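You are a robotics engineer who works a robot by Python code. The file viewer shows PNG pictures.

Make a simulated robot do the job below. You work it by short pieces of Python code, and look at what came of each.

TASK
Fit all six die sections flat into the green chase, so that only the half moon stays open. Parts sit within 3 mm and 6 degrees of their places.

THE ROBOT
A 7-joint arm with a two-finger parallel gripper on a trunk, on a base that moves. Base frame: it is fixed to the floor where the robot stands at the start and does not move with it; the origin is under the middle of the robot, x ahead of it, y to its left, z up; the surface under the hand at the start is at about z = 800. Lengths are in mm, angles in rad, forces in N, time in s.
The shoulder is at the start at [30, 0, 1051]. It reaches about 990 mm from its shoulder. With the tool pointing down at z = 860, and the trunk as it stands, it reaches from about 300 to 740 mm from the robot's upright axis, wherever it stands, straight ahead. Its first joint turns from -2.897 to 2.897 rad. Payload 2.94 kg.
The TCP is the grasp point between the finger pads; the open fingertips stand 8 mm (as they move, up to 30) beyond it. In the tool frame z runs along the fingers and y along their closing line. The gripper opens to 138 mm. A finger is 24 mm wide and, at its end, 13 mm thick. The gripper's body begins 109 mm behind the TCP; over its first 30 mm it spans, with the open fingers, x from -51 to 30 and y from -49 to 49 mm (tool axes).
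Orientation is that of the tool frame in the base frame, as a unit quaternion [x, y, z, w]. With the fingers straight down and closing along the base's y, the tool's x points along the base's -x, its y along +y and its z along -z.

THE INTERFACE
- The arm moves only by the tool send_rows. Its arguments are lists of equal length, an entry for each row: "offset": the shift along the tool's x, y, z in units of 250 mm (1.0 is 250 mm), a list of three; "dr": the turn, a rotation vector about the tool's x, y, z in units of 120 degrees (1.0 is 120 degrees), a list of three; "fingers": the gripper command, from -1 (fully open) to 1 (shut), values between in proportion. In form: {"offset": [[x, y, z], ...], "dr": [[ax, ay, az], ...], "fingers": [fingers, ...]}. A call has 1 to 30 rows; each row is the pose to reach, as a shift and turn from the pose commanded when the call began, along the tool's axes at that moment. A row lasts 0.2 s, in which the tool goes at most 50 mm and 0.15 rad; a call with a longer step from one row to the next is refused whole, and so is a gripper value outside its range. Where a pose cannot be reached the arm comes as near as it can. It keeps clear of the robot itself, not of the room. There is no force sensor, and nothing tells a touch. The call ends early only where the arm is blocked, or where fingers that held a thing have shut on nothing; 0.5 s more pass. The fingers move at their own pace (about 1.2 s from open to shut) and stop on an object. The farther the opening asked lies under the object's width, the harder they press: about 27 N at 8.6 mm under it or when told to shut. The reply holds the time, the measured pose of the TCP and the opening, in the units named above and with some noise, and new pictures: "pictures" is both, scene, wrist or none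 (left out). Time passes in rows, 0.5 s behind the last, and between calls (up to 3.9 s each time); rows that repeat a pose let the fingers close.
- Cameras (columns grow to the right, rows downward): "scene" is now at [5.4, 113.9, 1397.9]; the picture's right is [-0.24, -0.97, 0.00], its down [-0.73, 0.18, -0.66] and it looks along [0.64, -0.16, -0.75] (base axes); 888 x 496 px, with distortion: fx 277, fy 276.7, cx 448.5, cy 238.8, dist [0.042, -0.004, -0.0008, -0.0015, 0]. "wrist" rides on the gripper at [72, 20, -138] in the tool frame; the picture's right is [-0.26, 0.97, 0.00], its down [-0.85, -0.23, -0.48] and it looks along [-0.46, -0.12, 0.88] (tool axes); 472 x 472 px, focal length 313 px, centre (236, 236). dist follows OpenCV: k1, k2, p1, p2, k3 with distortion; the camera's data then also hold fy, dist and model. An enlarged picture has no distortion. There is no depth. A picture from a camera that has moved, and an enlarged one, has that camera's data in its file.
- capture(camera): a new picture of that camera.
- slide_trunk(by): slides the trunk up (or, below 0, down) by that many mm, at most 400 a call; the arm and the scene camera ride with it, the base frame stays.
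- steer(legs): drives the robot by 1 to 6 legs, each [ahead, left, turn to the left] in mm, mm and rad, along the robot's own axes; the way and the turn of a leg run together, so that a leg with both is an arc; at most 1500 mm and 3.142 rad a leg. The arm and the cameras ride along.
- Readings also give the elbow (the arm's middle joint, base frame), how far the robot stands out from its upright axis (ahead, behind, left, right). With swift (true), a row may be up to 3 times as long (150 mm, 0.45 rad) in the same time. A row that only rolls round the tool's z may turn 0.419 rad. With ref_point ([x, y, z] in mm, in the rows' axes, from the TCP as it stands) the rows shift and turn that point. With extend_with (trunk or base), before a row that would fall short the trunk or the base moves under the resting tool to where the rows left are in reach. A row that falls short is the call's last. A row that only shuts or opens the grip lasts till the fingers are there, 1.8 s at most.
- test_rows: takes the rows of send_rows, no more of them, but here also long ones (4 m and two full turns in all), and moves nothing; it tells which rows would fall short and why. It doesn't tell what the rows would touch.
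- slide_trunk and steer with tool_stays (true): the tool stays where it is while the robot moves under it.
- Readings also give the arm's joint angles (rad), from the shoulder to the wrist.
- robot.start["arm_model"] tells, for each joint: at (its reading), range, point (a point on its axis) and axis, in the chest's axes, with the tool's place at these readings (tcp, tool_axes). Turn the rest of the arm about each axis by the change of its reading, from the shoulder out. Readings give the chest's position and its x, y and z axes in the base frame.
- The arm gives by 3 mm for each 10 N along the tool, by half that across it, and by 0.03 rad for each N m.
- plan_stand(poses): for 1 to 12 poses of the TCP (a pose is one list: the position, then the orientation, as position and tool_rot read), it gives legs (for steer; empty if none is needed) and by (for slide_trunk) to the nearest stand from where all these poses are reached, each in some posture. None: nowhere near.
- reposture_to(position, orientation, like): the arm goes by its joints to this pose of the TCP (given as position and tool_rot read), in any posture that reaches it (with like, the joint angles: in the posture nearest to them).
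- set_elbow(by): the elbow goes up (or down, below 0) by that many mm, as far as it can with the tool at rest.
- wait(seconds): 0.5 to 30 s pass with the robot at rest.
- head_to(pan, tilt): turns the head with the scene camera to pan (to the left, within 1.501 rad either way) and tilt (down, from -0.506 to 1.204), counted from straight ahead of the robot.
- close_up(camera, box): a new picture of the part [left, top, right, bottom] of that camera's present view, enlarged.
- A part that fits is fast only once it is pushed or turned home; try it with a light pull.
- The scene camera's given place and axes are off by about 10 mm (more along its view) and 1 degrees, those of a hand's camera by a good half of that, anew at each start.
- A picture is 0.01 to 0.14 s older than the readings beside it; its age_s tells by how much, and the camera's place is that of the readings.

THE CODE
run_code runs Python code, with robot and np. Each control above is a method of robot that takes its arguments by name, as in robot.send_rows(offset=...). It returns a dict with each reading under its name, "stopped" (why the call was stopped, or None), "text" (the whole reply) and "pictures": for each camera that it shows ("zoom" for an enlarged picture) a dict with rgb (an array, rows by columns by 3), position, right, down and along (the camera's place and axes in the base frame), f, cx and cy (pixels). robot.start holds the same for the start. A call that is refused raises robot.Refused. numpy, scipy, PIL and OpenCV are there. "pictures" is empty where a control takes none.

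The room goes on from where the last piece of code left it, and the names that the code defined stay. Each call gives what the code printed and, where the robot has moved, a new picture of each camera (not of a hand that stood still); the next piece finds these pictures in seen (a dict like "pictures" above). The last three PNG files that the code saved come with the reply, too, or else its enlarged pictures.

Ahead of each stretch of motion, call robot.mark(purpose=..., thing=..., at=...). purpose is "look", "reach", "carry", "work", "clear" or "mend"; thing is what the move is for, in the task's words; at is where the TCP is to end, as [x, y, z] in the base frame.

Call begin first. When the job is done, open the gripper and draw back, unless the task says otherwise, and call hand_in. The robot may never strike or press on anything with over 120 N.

Request:
begin()

```text
The code runs in /workdir/runs/start0.
clock: 0.0
position: [424.8, 80.4, 1156.5]
tool_rot: [0.0, 1.0, 0.0, -0.001]
finger_gap: 137.8
joint angles: [-0.344, 0.051, -0.147, 1.562, 0.007, 1.531, 0.197]
elbow: [78.2, 12.9, 1408.1]
trunk travel left (down, up): [-271.0, 183.0]
robot x, y, heading: [1.1, -0.6, -0.004]
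stands out: [476.0, 283.0, 283.0, 283.0]
chest position: [-0.4, 0.8, 1050.2]
chest axes: [[1.0, 0.0, 0.0], [0.0, 1.0, 0.0], [0.0, 0.0, 1.0]]
head pan, tilt: [-0.243, 0.853]
at 0 s; pictures: scene, wrist
```

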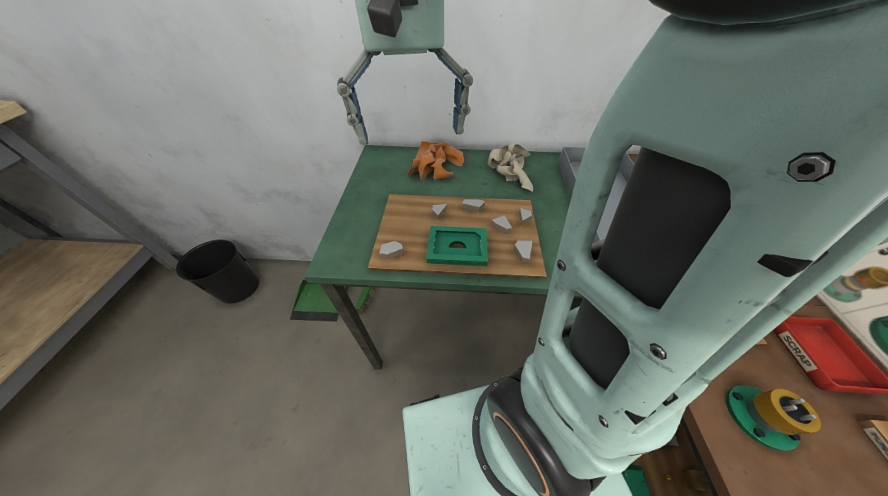

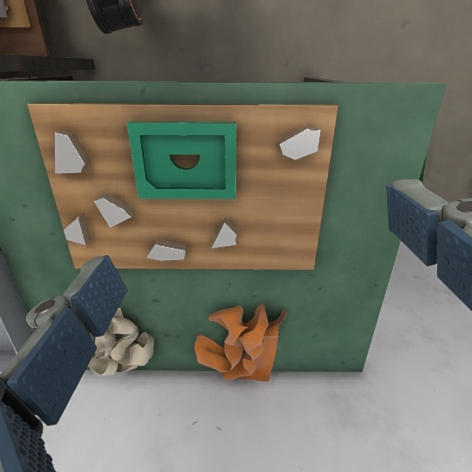

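```python
import cv2, json
from PIL import Image
st=robot.start
print(st.keys())
print(st['arm_model'])
for k,p in st['pictures'].items():
    print(k,{a:(b if a!='rgb' else b.shape) for a,b in p.items()})
z1=robot.close_up(camera='scene',box=[360,180,560,290])
print(z1['text'])
p=z1['pictures']['zoom']; print({a:(b if a!='rgb' else b.shape) for a,b in p.items()})
z2=robot.close_up(camera='wrist',box=[20,90,340,280])
p=z2['pictures']['zoom']; print({a:(b if a!='rgb' else b.shape) for a,b in p.items()})
```

```text
dict_keys(['stopped', 'text', 'clock', 'position', 'tool_rot', 'finger_gap', 'joint angles', 'elbow', 'trunk travel left (down, up)', 'robot x, y, heading', 'stands out', 'chest position', 'chest axes', 'head pan, tilt', 'pictures', 'arm_model'])
{'at': [-0.34313, 0.04974, -0.14643, 1.56172, 0.00663, 1.52996, 0.19652], 'range': [[-2.86234, 2.86234], [-1.46608, 2.05949], [-2.56563, 2.56563], [0.03491, 2.56563], [-2.86234, 2.86234], [-2.00713, 2.00713], [-3.00197, 3.00197]], 'point': [[30.0, 0.0, -140.0], [30.0, 0.0, 0.0], [35.1, 1.8, 107.9], [80.4, 12.7, 357.9], [191.4, 35.1, 387.5], [424.6, 81.6, 378.0], [424.7, 81.5, 308.0]], 'axis': [[0.0, 0.0, -1.0], [-0.3365, 0.9417, 0.0], [0.0468, 0.0167, 0.9988], [-0.1958, 0.9806, -0.0073], [0.9799, 0.1953, -0.0402], [-0.1955, 0.9807, -0.0006], [0.0007, -0.0005, -1.0]], 'slides': [False, False, False, False, False, False, False], 'tcp': [424.8, 81.4, 106.0], 'tool_axes': [[-1.0, -0.0002, -0.0007], [-0.0002, 1.0, -0.0005], [0.0007, -0.0005, -1.0]]}
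scene {'position': array([   5.4,  113.9, 1397.9]), 'right': array([-0.2395, -0.9709,  0.    ]), 'down': array([-0.7312,  0.1804, -0.6579]), 'along': array([ 0.6388, -0.1576, -0.7531]), 'f': 277.0, 'cx': 448.5, 'cy': 238.8, 'fy': 276.7, 'dist': array([ 0.042 , -0.004 , -0.0008, -0.0015,  0.    ]), 'model': 'radial', 'age_s': 0.045, 'rgb': (496, 888, 3)}
wrist {'position': array([ 352.8,  100.7, 1293.9]), 'right': array([ 2.62e-01,  9.65e-01, -1.00e-04]), 'down': array([ 0.8487, -0.2304,  0.476 ]), 'along': array([ 0.4593, -0.1248, -0.8794]), 'f': 312.7, 'cx': 236.0, 'cy': 236.0, 'age_s': 0.037, 'rgb': (472, 472, 3)}
4.46 times; it has an f, cx and cy of its own
{'position': array([   5.4,  113.9, 1397.9]), 'right': array([-0.2395, -0.9709,  0.    ]), 'down': array([-0.7312,  0.1804, -0.6579]), 'along': array([ 0.6388, -0.1576, -0.7531]), 'f': 1236.1, 'cx': 392.6, 'cy': 265.8, 'age_s': 0.045, 'rgb': (498, 888, 3)}
{'position': array([ 352.8,  100.7, 1293.9]), 'right': array([ 2.62e-01,  9.65e-01, -1.00e-04]), 'down': array([ 0.8487, -0.2304,  0.476 ]), 'along': array([ 0.4593, -0.1248, -0.8794]), 'f': 461.2, 'cx': 318.6, 'cy': 311.2, 'age_s': 0.037, 'rgb': (472, 472, 3)}
at 0 s; pictures: 002_zoom.png, 003_zoom.png
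```

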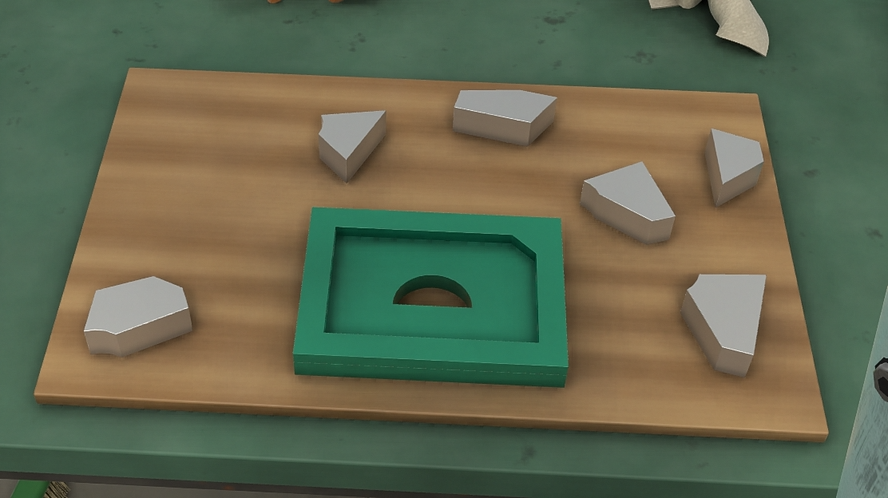

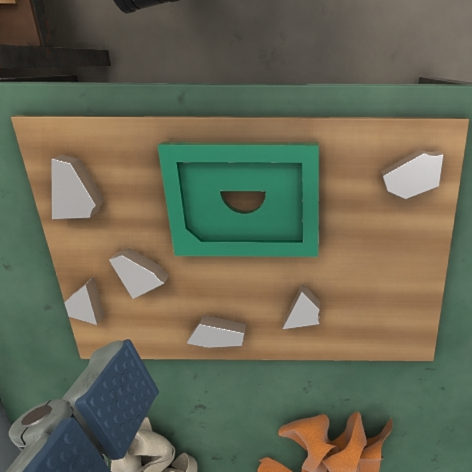

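```python
names=['A','B','C','D','E','F']
# A: left-near, B: far-left triangle, C: far middle, D: middle right, E: far right, F: near right
sc={'A':(391,249),'B':(439,210),'C':(474,205),'D':(502,224),'E':(526,215),'F':(523,250),'CH':(458,245)}
wc={'A':(300,144),'B':(225,235),'C':(167,251),'D':(113,211),'E':(76,231),'F':(70,152)}
ZS={};ZW={}
for k,(u,v) in sc.items():
    ZS[k]=robot.close_up(camera='scene',box=[u-74,v-41,u+74,v+41])['pictures']['zoom']
for k,(u,v) in wc.items():
    ZW[k]=robot.close_up(camera='wrist',box=[u-39,v-39,u+39,v+39])['pictures']['zoom']
ZW['CH']=robot.close_up(camera='wrist',box=[122,100,242,220])['pictures']['zoom']
ZW['CH1']=robot.close_up(camera='wrist',box=[122,120,202,200])['pictures']['zoom']
ZW['CH2']=robot.close_up(camera='wrist',box=[162,120,242,200])['pictures']['zoom']
im=np.vstack([np.hstack([ZW[k]['rgb'] for k in 'ABC']),np.hstack([ZW[k]['rgb'] for k in 'DEF'])])
Image.fromarray(im).save('w.png')
print([ZS[k]['rgb'].shape for k in ZS])
im=np.vstack([np.hstack([ZS[k]['rgb'][120:370,300:590] for k in 'ABC']),np.hstack([ZS[k]['rgb'][120:370,300:590] for k in 'DEF'])])
Image.fromarray(cv2.resize(im,None,fx=2,fy=2,interpolation=cv2.INTER_CUBIC)).save('s.png')
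Image.fromarray(cv2.resize(ZS['CH']['rgb'][80:420,220:680],None,fx=3,fy=3,interpolation=cv2.INTER_CUBIC)).save('c.png')
```

```text
[(498, 888, 3), (498, 888, 3), (498, 888, 3), (498, 888, 3), (498, 888, 3), (498, 888, 3), (498, 888, 3)]
at 0 s; pictures: w.png, s.png, c.png
```

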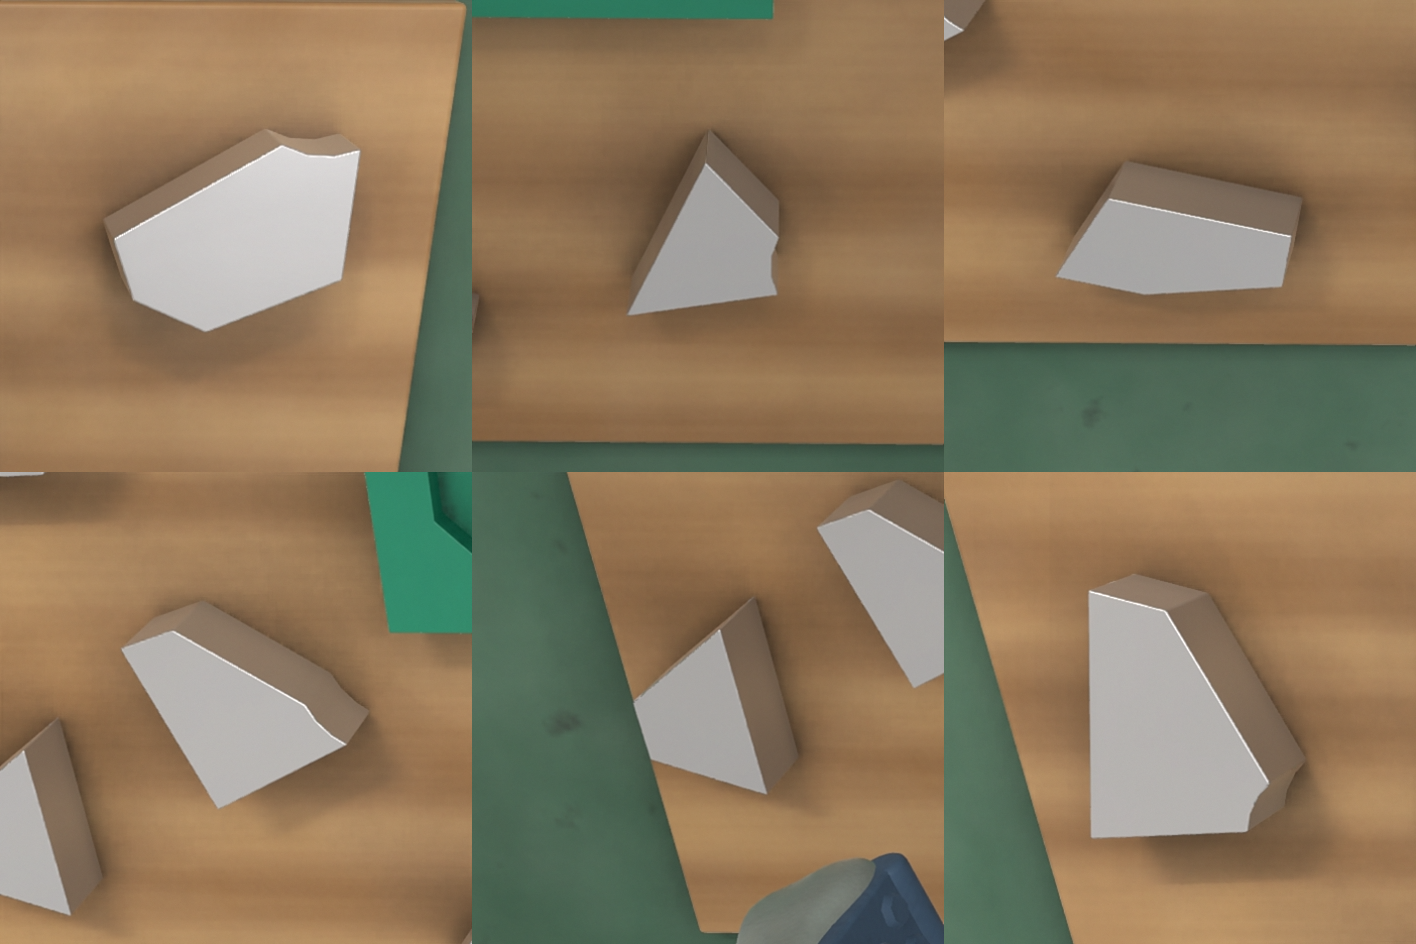

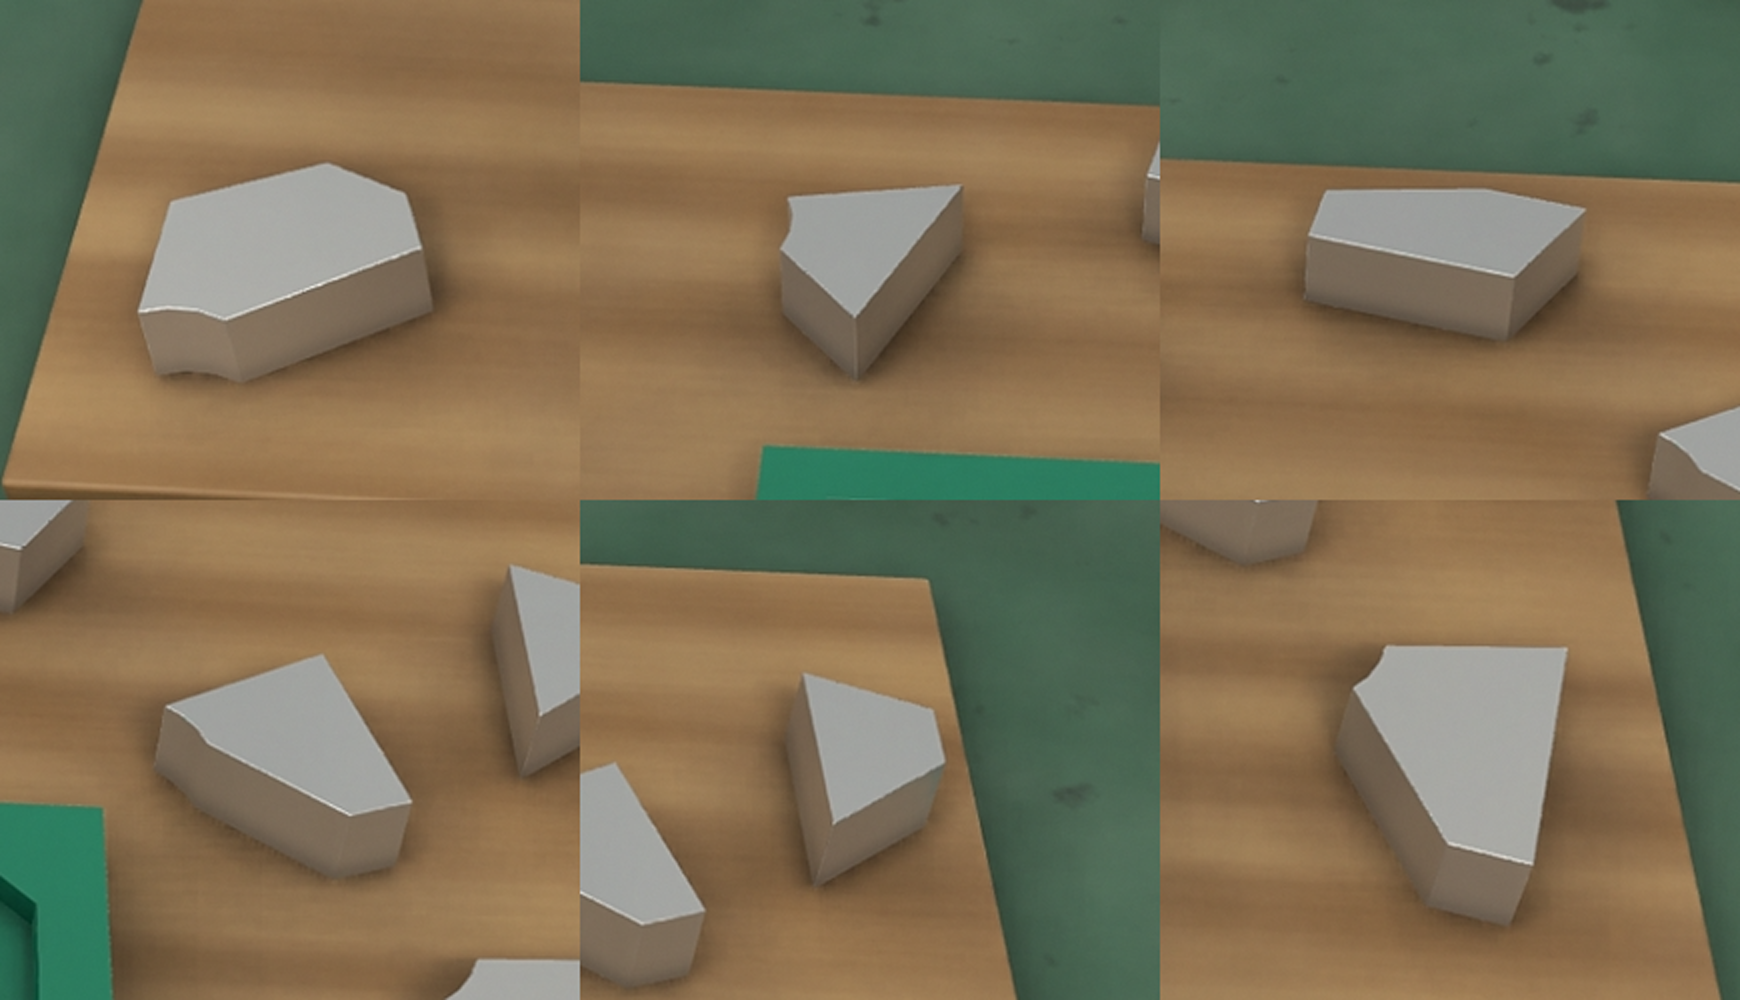

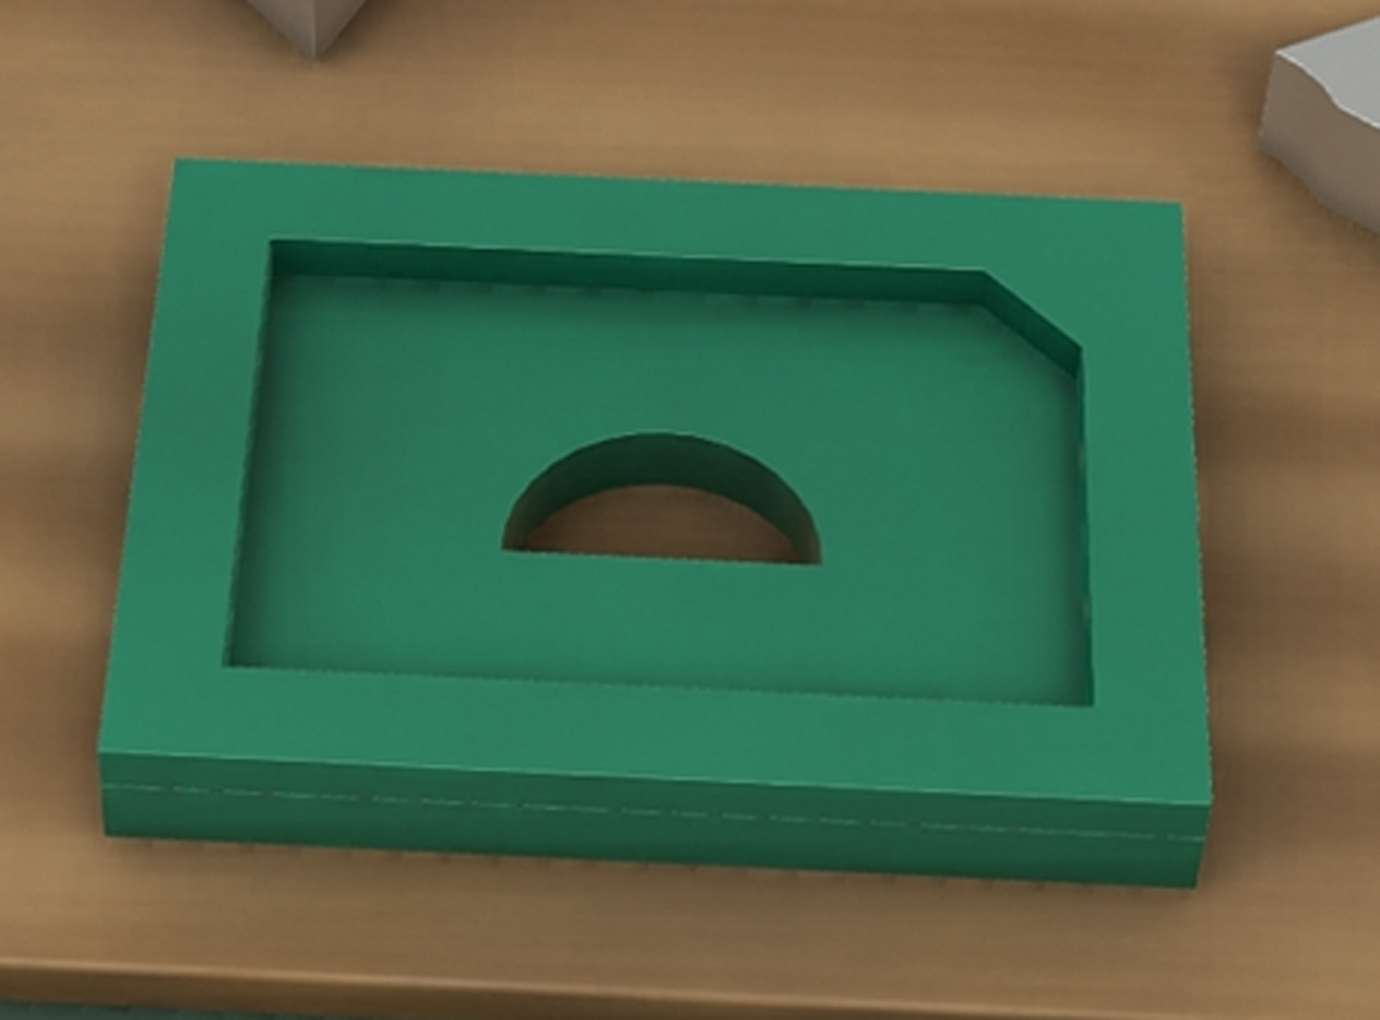

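```python
Image.fromarray(cv2.resize(ZW['CH']['rgb'],None,fx=3,fy=3,interpolation=cv2.INTER_CUBIC)).save('c.png')
Image.fromarray(cv2.resize(np.hstack([ZW['CH1']['rgb'],ZW['CH2']['rgb']]),None,fx=2,fy=2,interpolation=cv2.INTER_CUBIC)).save('c2.png')
for k in ZW: print(k,ZW[k]['position'],ZW[k]['f'],ZW[k]['cx'],ZW[k]['cy'])
for k in ZS: print(k,ZS[k]['position'],ZS[k]['f'],ZS[k]['cx'],ZS[k]['cy'])
```

```text
A [ 352.8  100.7 1293.9] 1892.2 -151.3 792.7
B [ 352.8  100.7 1293.9] 1892.2 302.6 242.1
C [ 352.8  100.7 1293.9] 1892.2 653.5 145.2
D [ 352.8  100.7 1293.9] 1892.2 980.3 387.3
E [ 352.8  100.7 1293.9] 1892.2 1204.2 266.3
F [ 352.8  100.7 1293.9] 1892.2 1240.5 744.3
CH [ 352.8  100.7 1293.9] 1229.9 448.4 534.9
CH1 [ 352.8  100.7 1293.9] 1844.9 672.6 684.4
CH2 [ 352.8  100.7 1293.9] 1844.9 436.6 684.4
A [   5.4  113.9 1397.9] 1678.3 788.0 187.2
B [   5.4  113.9 1397.9] 1668.3 500.1 422.0
C [   5.4  113.9 1397.9] 1667.3 291.2 451.8
D [   5.4  113.9 1397.9] 1671.0 123.7 338.0
E [   5.4  113.9 1397.9] 1677.5 -21.1 392.9
F [   5.4  113.9 1397.9] 1676.5 -3.1 181.3
CH [   5.4  113.9 1397.9] 1666.4 386.8 211.8
at 0 s; pictures: c.png, c2.png
```

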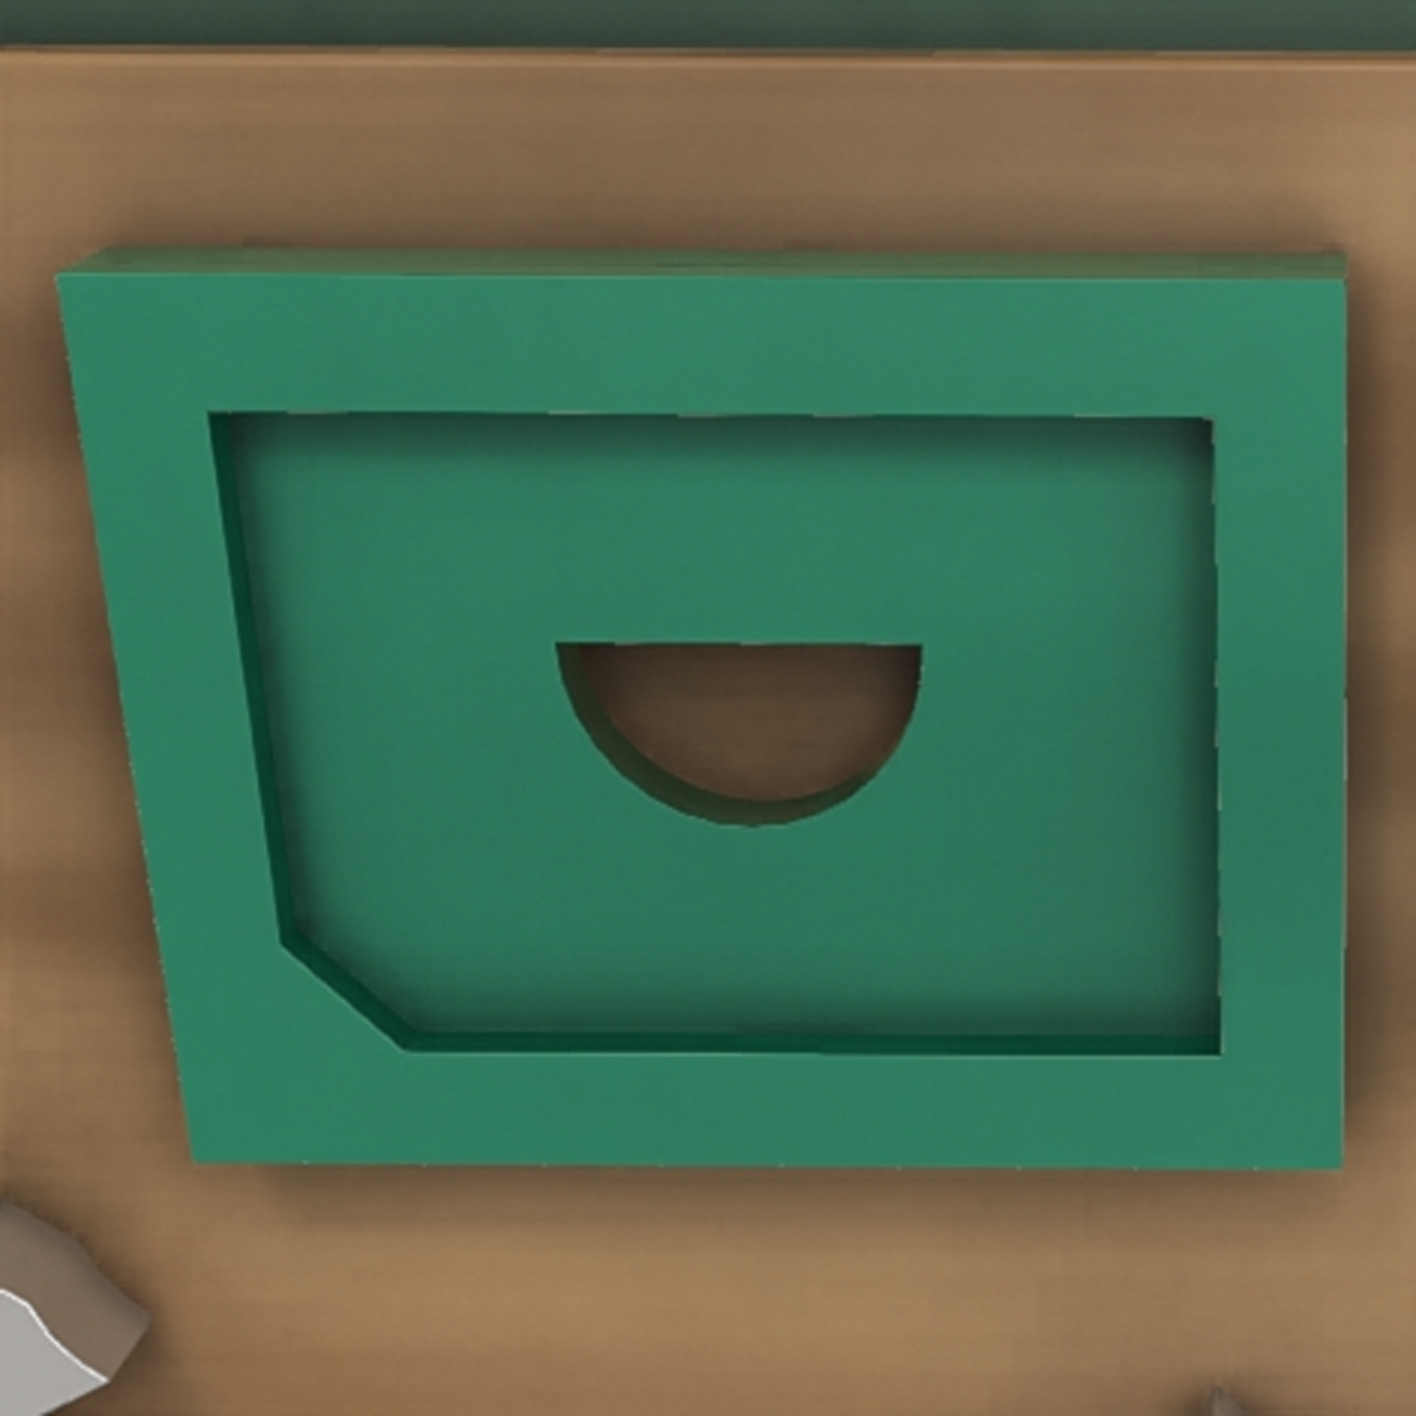

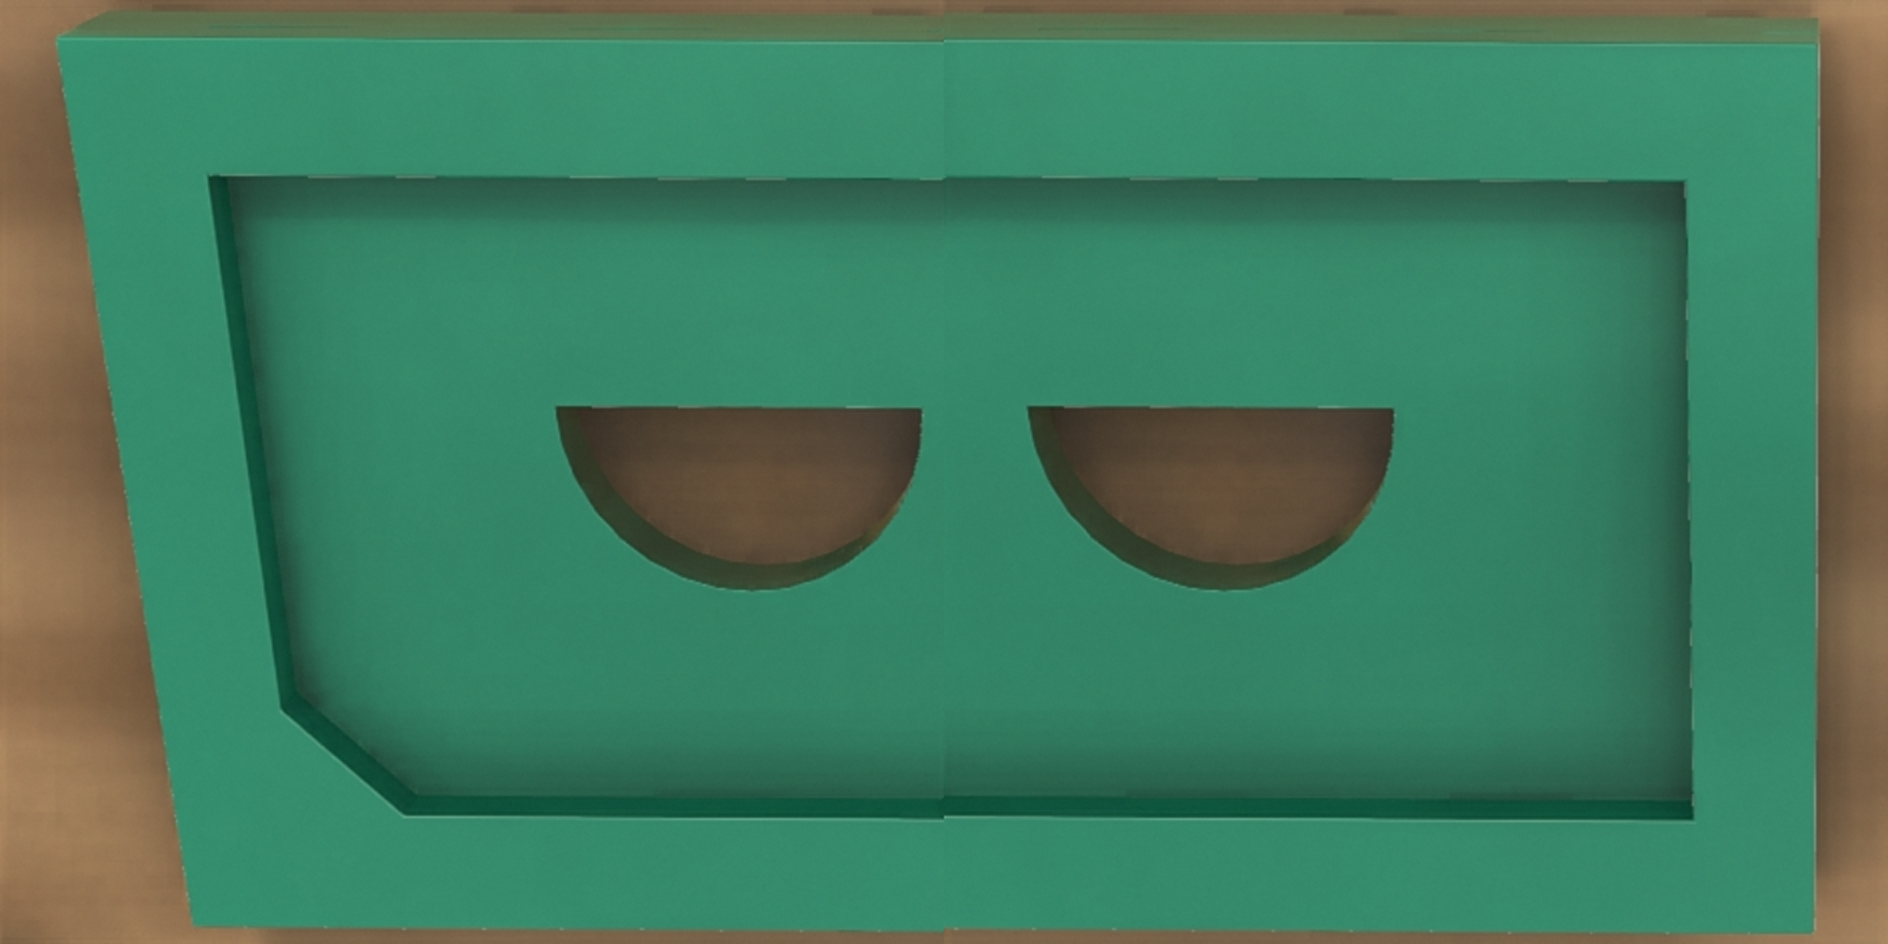

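```python
from scipy.spatial.transform import Rotation as Rot
from scipy.optimize import least_squares
def Rc(p): 
    M=np.array([p['right'],p['down'],p['along']]).T
    U,_,V=np.linalg.svd(M); return U@V
def nrm(p,uv): return np.array([(uv[0]-p['cx'])/p['f'],(uv[1]-p['cy'])/p['f']])
Wt={'A':[(115,239),(282,146),(360,151),(341,279),(206,331),(133,299)],
'B':[(706,163),(778,237),(777,294),(628,315)],
'C':[(1110,199),(1291,236),(1282,286),(1145,294),(1056,276)],
'D':[(121,648),(173,631),(305,706),(346,744),(218,808)],
'E':[(720,630),(766,794),(651,759),(634,704)],
'F':[(1089,591),(1166,611),(1269,782),(1247,831),(1091,838)]}
Wb={'A':{0:(104,219),1:(267,128),2:(341,134)},'B':{0:(710,129),1:(779,202)},'C':{0:(1127,160),1:(1303,198)},'D':{1:(203,599),2:(330,673),3:(369,712)},'E':{0:(755,597),1:(798,756)},'F':{0:(1135,574),1:(1210,593),2:(1306,761)}}
St={'A':[(421,247),(227,319),(139,311),(171,202),(328,163),(405,193)],
'B':[(856,316),(781,249),(788,198),(962,184)],
'C':[(1514,276),(1309,235),(1326,191),(1488,189),(1586,209)],
'D':[(411,801),(350,815),(209,741),(167,706),(323,654)],
'E':[(834,823),(804,673),(933,709),(945,763)],
'F':[(1533,864),(1448,843),(1353,688),(1386,646),(1567,648)]}
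Sb={'A':{0:(433,309),1:(243,382),2:(159,376)},'B':{0:(857,380),1:(783,312),3:(962,247)},'C':{0:(1508,340),1:(1305,297)},'D':{0:(396,865),1:(337,880),3:(155,768)},'E':{0:(817,887),1:(787,735),3:(925,827)},'F':{0:(1510,926),1:(1428,905),2:(1336,749)}}
obs=[] # cam, key, idx, level, normalized
for i,k in enumerate(names):
    ox,oy=(i%3),(i//3)
    fw=lambda q:nrm(ZW[k],(q[0]-472*ox,q[1]-472*oy))
    fs=lambda q:nrm(ZS[k],((q[0]-580*ox)/2+300,(q[1]-500*oy)/2+120))
    for j,q in enumerate(Wt[k]): obs.append(('w',k,j,'top',fw(q)))
    for j,q in Wb[k].items(): obs.append(('w',k,j,'board',fw(q)))
    for j,q in enumerate(St[k]): obs.append(('s',k,j,'top',fs(q)))
    for j,q in Sb[k].items(): obs.append(('s',k,j,'board',fs(q)))
fw=lambda q:nrm(ZW['CH'],(q[0]/3,q[1]/3)); fs=lambda q:nrm(ZS['CH'],(q[0]/3+220,q[1]/3+80))
for j,q in enumerate([(57,273),(1346,280),(1342,1169),(193,1162)]): obs.append(('w','O',j,'rim',fw(q)))
for j,q in enumerate([(208,411),(1213,418),(1221,1055),(406,1051),(281,944)]): obs.append(('w','I',j,'rim',fw(q)))
for j,q in enumerate([(555,642),(922,645)]): obs.append(('w','H',j,'floor',fw(q)))
obs.append(('w','O',0,'board',fw((108,247))))
for j,q in enumerate([(1212,803),(99,751),(176,158),(1182,204)]): obs.append(('s','O',j,'rim',fs(q)))
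for j,q in enumerate([(1094,706),(223,665),(271,239),(984,269),(1082,347)]): obs.append(('s','I',j,'rim',fs(q)))
for j,q in enumerate([(822,565),(501,549)]): obs.append(('s','H',j,'floor',fs(q)))
for j,q in enumerate([(1195,887),(105,835)]): obs.append(('s','O',j,'board',fs(q)))
obs.append(('s','I',2,'floor',fs((273,274))));obs.append(('s','I',3,'floor',fs((981,304))))
keys=sorted({(o[1],o[2]) for o in obs}); ki={k:i for i,k in enumerate(keys)}
lv=['board','top','rim','floor']
cams={'w':(ZW['A']['position'],Rc(ZW['A'])),'s':(ZS['A']['position'],Rc(ZS['A']))}
def hit(c,R,n,z):
    d=R@np.array([n[0],n[1],1]); return c+d*(z-c[2])/d[2]
x0=np.zeros(16+2*len(keys)); x0[12:16]=[800,820,820,812]
for o in obs:
    if o[0]=='w': x0[16+2*ki[(o[1],o[2])]:][:2]=hit(*cams['w'],o[4],x0[12+lv.index(o[3])])[:2]
def res(x):
    C={'w':(cams['w'][0]+x[0:3],Rot.from_rotvec(x[3:6]).as_matrix()@cams['w'][1]),'s':(cams['s'][0]+x[6:9],Rot.from_rotvec(x[9:12]).as_matrix()@cams['s'][1])}
    r=[]
    for o in obs:
        i=ki[(o[1],o[2])]; P=np.array([x[16+2*i],x[17+2*i],x[12+lv.index(o[3])]])
        c,R=C[o[0]]; q=R.T@(P-c); r+=list((q[:2]/q[2]-o[4])*1800/0.7)
    r+=list(x[0:3]/3.5)+list(x[3:6]/0.006)+list(x[6:9]/7)+list(x[9:12]/0.011)
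    return np.array(r)
s=least_squares(res,x0,x_scale='jac'); X=s.x
np.set_printoptions(precision=3,suppress=True,linewidth=150)
print(X[:16],np.std(s.fun)); cov=np.linalg.inv(s.jac.T@s.jac); print(np.sqrt(np.diag(cov))[:20])
P0={}
for k in names+['O','I','H']:
    P0[k]=np.array([X[16+2*ki[kk]:][:2] for kk in keys if kk[0]==k])
    P=P0[k]; e=np.roll(P,-1,0)-P
    a=np.degrees(np.arctan2(e[:,1],e[:,0]))
    print(k,P.round(1).tolist()); print('  len',np.linalg.norm(e,axis=1).round(1),'dir',a.round(1),'int',((180+(a-np.roll(a,1)))%360).round(1))
```

```text
[  0.277  -1.465   1.296  -0.009  -0.002  -0.004  -1.106   5.859  -5.183  -0.009   0.01    0.02  811.072 832.892 830.963 823.018] 0.6605935957287847
[ 3.474  3.157  3.162  0.002  0.002  0.005  6.788  3.536  3.6    0.001  0.001  0.005 11.346 10.893 10.93  11.098  5.21   3.417  5.036  3.67 ]
A [[466.4, 130.0], [455.6, 172.2], [461.6, 189.6], [490.2, 180.9], [494.1, 147.1], [481.7, 131.5]]
  len [43.6 18.4 29.9 34.  19.9 15.5] dir [ 104.3   71.   -16.9  -83.4 -128.3 -174.4] int [ 98.7 146.7  92.1 113.4 135.1 133.9]
B [[567.1, 16.7], [594.3, 29.6], [611.7, 24.4], [607.5, -18.5]]
  len [30.2 18.1 43.2 53.6] dir [ 25.3 -16.4 -95.6 139. ] int [ 66.4 138.2 100.8  54.6]
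C [[575.9, -110.0], [601.3, -64.4], [616.4, -72.8], [608.6, -112.6], [596.1, -135.0]]
  len [52.2 17.3 40.6 25.7 32.1] dir [  60.9  -29.  -101.1 -119.2  128.9] int [112.   90.1 107.9 161.9  68. ]
D [[475.1, -173.4], [474.0, -158.0], [503.1, -133.8], [516.6, -128.0], [525.1, -170.2]]
  len [15.5 37.8 14.7 43.  50. ] dir [  94.2   39.8   23.1  -78.6 -176.3] int [ 90.4 125.7 163.3  78.3  82.3]
E [[495.4, -213.4], [545.2, -226.4], [526.4, -252.1], [509.2, -247.6]]
  len [51.5 31.9 17.8 36.8] dir [ -14.6 -126.1  165.1  112. ] int [ 53.4  68.5 111.2 126.9]
F [[364.8, -177.4], [373.7, -162.1], [417.7, -158.7], [427.3, -170.1], [418.4, -209.1]]
  len [17.8 44.2 14.8 40.  62.3] dir [  59.8    4.3  -50.  -102.8  149.5] int [ 90.3 124.6 125.6 127.3  72.3]
O [[380.4, -73.0], [422.1, 76.1], [531.9, 45.2], [490.1, -104.1]]
  len [154.8 114.1 155.  114.1] dir [  74.4  -15.7 -105.6  164.2] int [90.2 89.9 90.1 89.8]
I [[400.0, -62.0], [433.3, 56.3], [512.1, 34.1], [483.1, -70.3], [465.0, -80.4]]
  len [122.9  81.9 108.4  20.7  67.5] dir [  74.3  -15.7 -105.5 -151.   164.2] int [ 90.   90.   90.2 134.5 135.3]
H [[439.0, -33.5], [451.8, 11.7]]
  len [47. 47.] dir [  74.2 -105.8] int [0. 0.]
at 0 s; pictures: none, as the robot has not moved
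```

```python
def R2(a): return np.array([[np.cos(a),-np.sin(a)],[np.sin(a),np.cos(a)]])
I=P0['I']; cang=np.radians(-15.7); cc=(I[0]+I[2])/2
toC=lambda P:(P-cc)@R2(cang)
Ic=toC(I); print(Ic,toC(P0['H']),toC(P0['O']))
def edir(P,i): e=P[(i+1)%len(P)]-P[i]; return np.arctan2(e[1],e[0])
def put(k,i,ang,j,pt):
    P=P0[k]; a=np.radians(ang)-edir(P,i); Q=(P-P[j])@R2(a).T+pt; return Q,a
L={};g=0.5
hx,hy=41-g,61.5-g
L['A'],aA=put('A',3,-90,4,[hx,-hy+14.1])
L['D'],aD=put('D',4,180,0,[-hx,-hy])
L['C'],aC=put('C',0,90,1,[-hx,hy])
L['F'],aF=put('F',4,0,0,[hx,hy])
L['B'],aB=put('B',3,-90,3,[hx,hy-17.8-1])
L['E'],aE=put('E',0,90,0,[-hx,-hy+15.5+1.2])
for k,a in zip('ADCFBE',[aA,aD,aC,aF,aB,aE]): print(k,((np.degrees(a+cang)+180)%360-180).round(1),L[k].round(1).tolist())
def draw(L,extra=[],fn='l.png'):
    S=8; im=np.full((130*S,170*S,3),255,np.uint8)
    T=lambda P:np.round(np.c_[(85-P[:,1])*S,(65-P[:,0])*S]*16).astype(np.int32)
    cv2.polylines(im,[T(Ic),T(toC(P0['O']))],True,(0,150,0),1,cv2.LINE_AA,4)
    H=toC(P0['H']); c=H.mean(0); t=np.linspace(-np.pi/2,np.pi/2,40)
    cv2.polylines(im,[T(c+23.5*np.c_[np.cos(t),np.sin(t)])],True,(0,150,0),1,cv2.LINE_AA,4)
    for k,P in L.items():
        cv2.polylines(im,[T(P)],True,(0,0,0),1,cv2.LINE_AA,4)
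        cv2.putText(im,k,tuple((T(P.mean(0)[None])[0]//16).tolist()),0,1,(200,0,0),2)
        for j,q in enumerate(P): cv2.putText(im,str(j),tuple((T((q*0.85+0.15*P.mean(0))[None])[0]//16).tolist()),0,0.5,(0,0,200),1)
    for P in extra: cv2.polylines(im,[T(P)],True,(255,0,0),1,cv2.LINE_AA,4)
    Image.fromarray(im).save(fn)
draw(L)
```

```text
[[-40.943 -61.429]
 [-40.926  61.452]
 [ 40.943  61.429]
 [ 41.326 -46.936]
 [ 26.604 -61.493]] [[-11.131 -23.428]
 [-11.05   23.541]] [[-56.91  -77.285]
 [-57.082  77.563]
 [ 56.999  77.526]
 [ 57.18  -77.511]]
A -22.3 [[11.0, -60.8], [5.1, -17.6], [13.1, -1.0], [40.5, -12.9], [40.5, -46.9], [26.5, -61.0]]
D -19.4 [[-40.5, -61.0], [-40.6, -45.5], [-10.0, -23.2], [3.8, -18.4], [9.5, -61.0]]
C 13.4 [[-40.5, 8.8], [-40.5, 61.0], [-23.2, 61.0], [-10.7, 22.5], [-10.7, -3.2]]
F -165.2 [[40.5, 61.0], [40.6, 43.2], [4.3, 18.0], [-9.6, 22.9], [-21.8, 61.0]]
B 115.3 [[40.5, -11.4], [12.9, 0.7], [5.3, 17.2], [40.5, 42.2]]
E 88.9 [[-40.5, -44.3], [-40.5, 7.2], [-10.8, -4.5], [-10.9, -22.3]]
at 0 s; pictures: l.png
```

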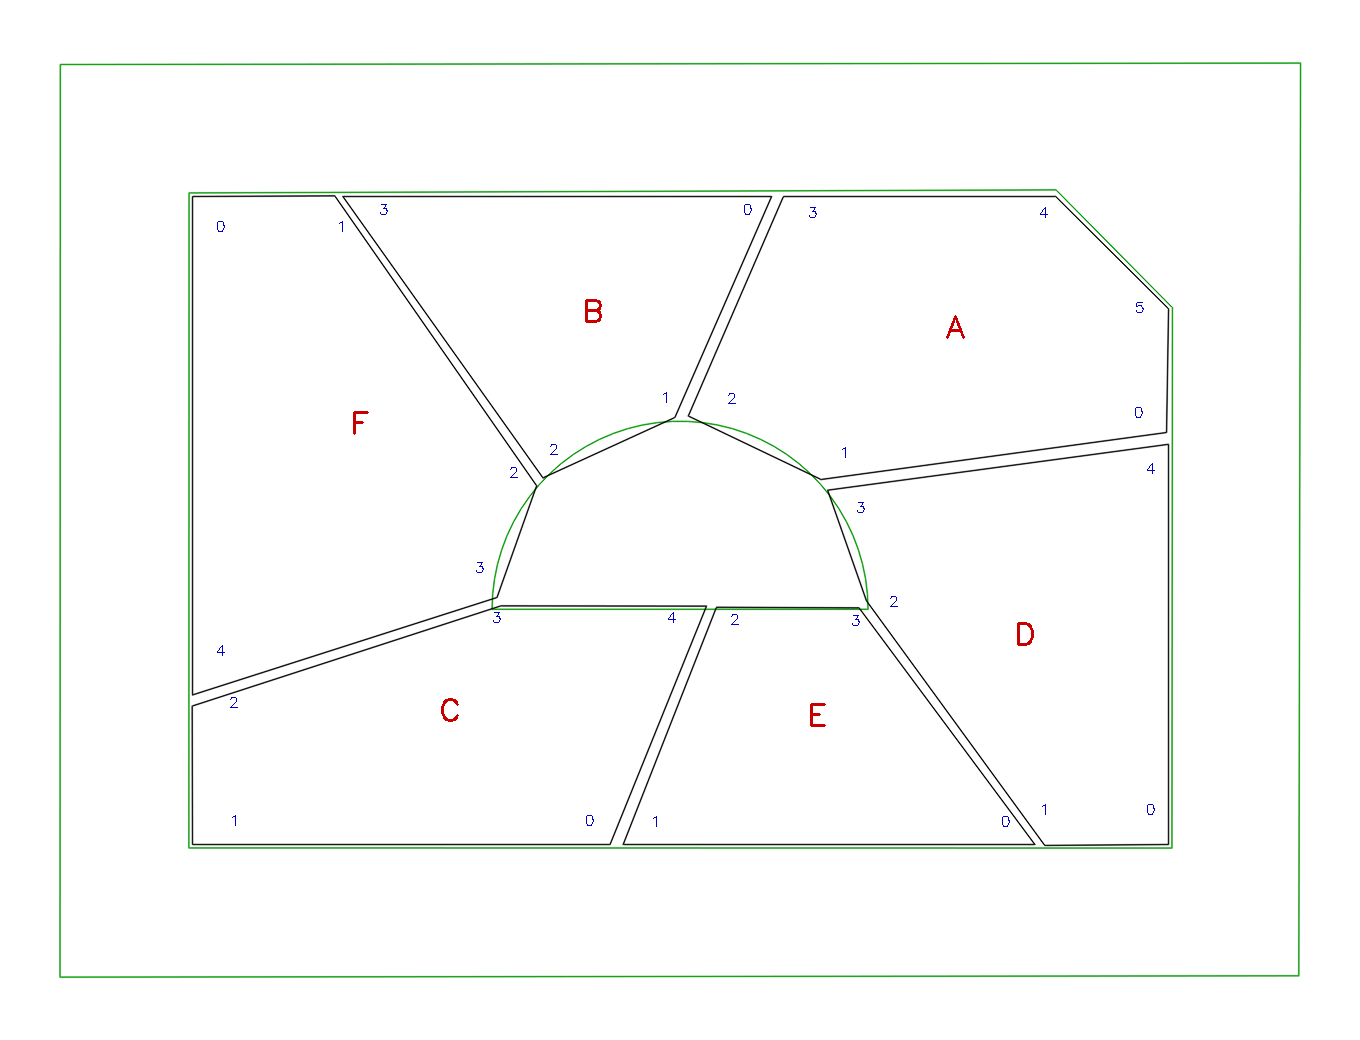

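```python
F1=robot.close_up(camera='wrist',box=[40,240,150,350])['pictures']['zoom']
F2=robot.close_up(camera='wrist',box=[362,165,472,275])['pictures']['zoom']
Image.fromarray(cv2.resize(np.hstack([F1['rgb'],F2['rgb']]),None,fx=2,fy=2,interpolation=cv2.INTER_CUBIC)).save('f.png')
F3=robot.close_up(camera='scene',box=[325,55,495,150])['pictures']['zoom']
Image.fromarray(cv2.resize(F3['rgb'],None,fx=2,fy=2,interpolation=cv2.INTER_CUBIC)).save('f3.png')
for i in range(4):
    r=robot.capture(camera='wrist'); print({k:v for k,v in r.items() if k not in('pictures',)}, r['pictures']['wrist']['position'])
```

```text
{'stopped': None, 'text': 'taken', 'taken': ''} [ 352.8  100.7 1293.9]
{'stopped': None, 'text': 'taken', 'taken': ''} [ 352.8  100.7 1293.9]
{'stopped': None, 'text': 'taken', 'taken': ''} [ 352.8  100.7 1293.9]
{'stopped': None, 'text': 'taken', 'taken': ''} [ 352.8  100.7 1293.9]
at 0 s; pictures: f.png, f3.png
```

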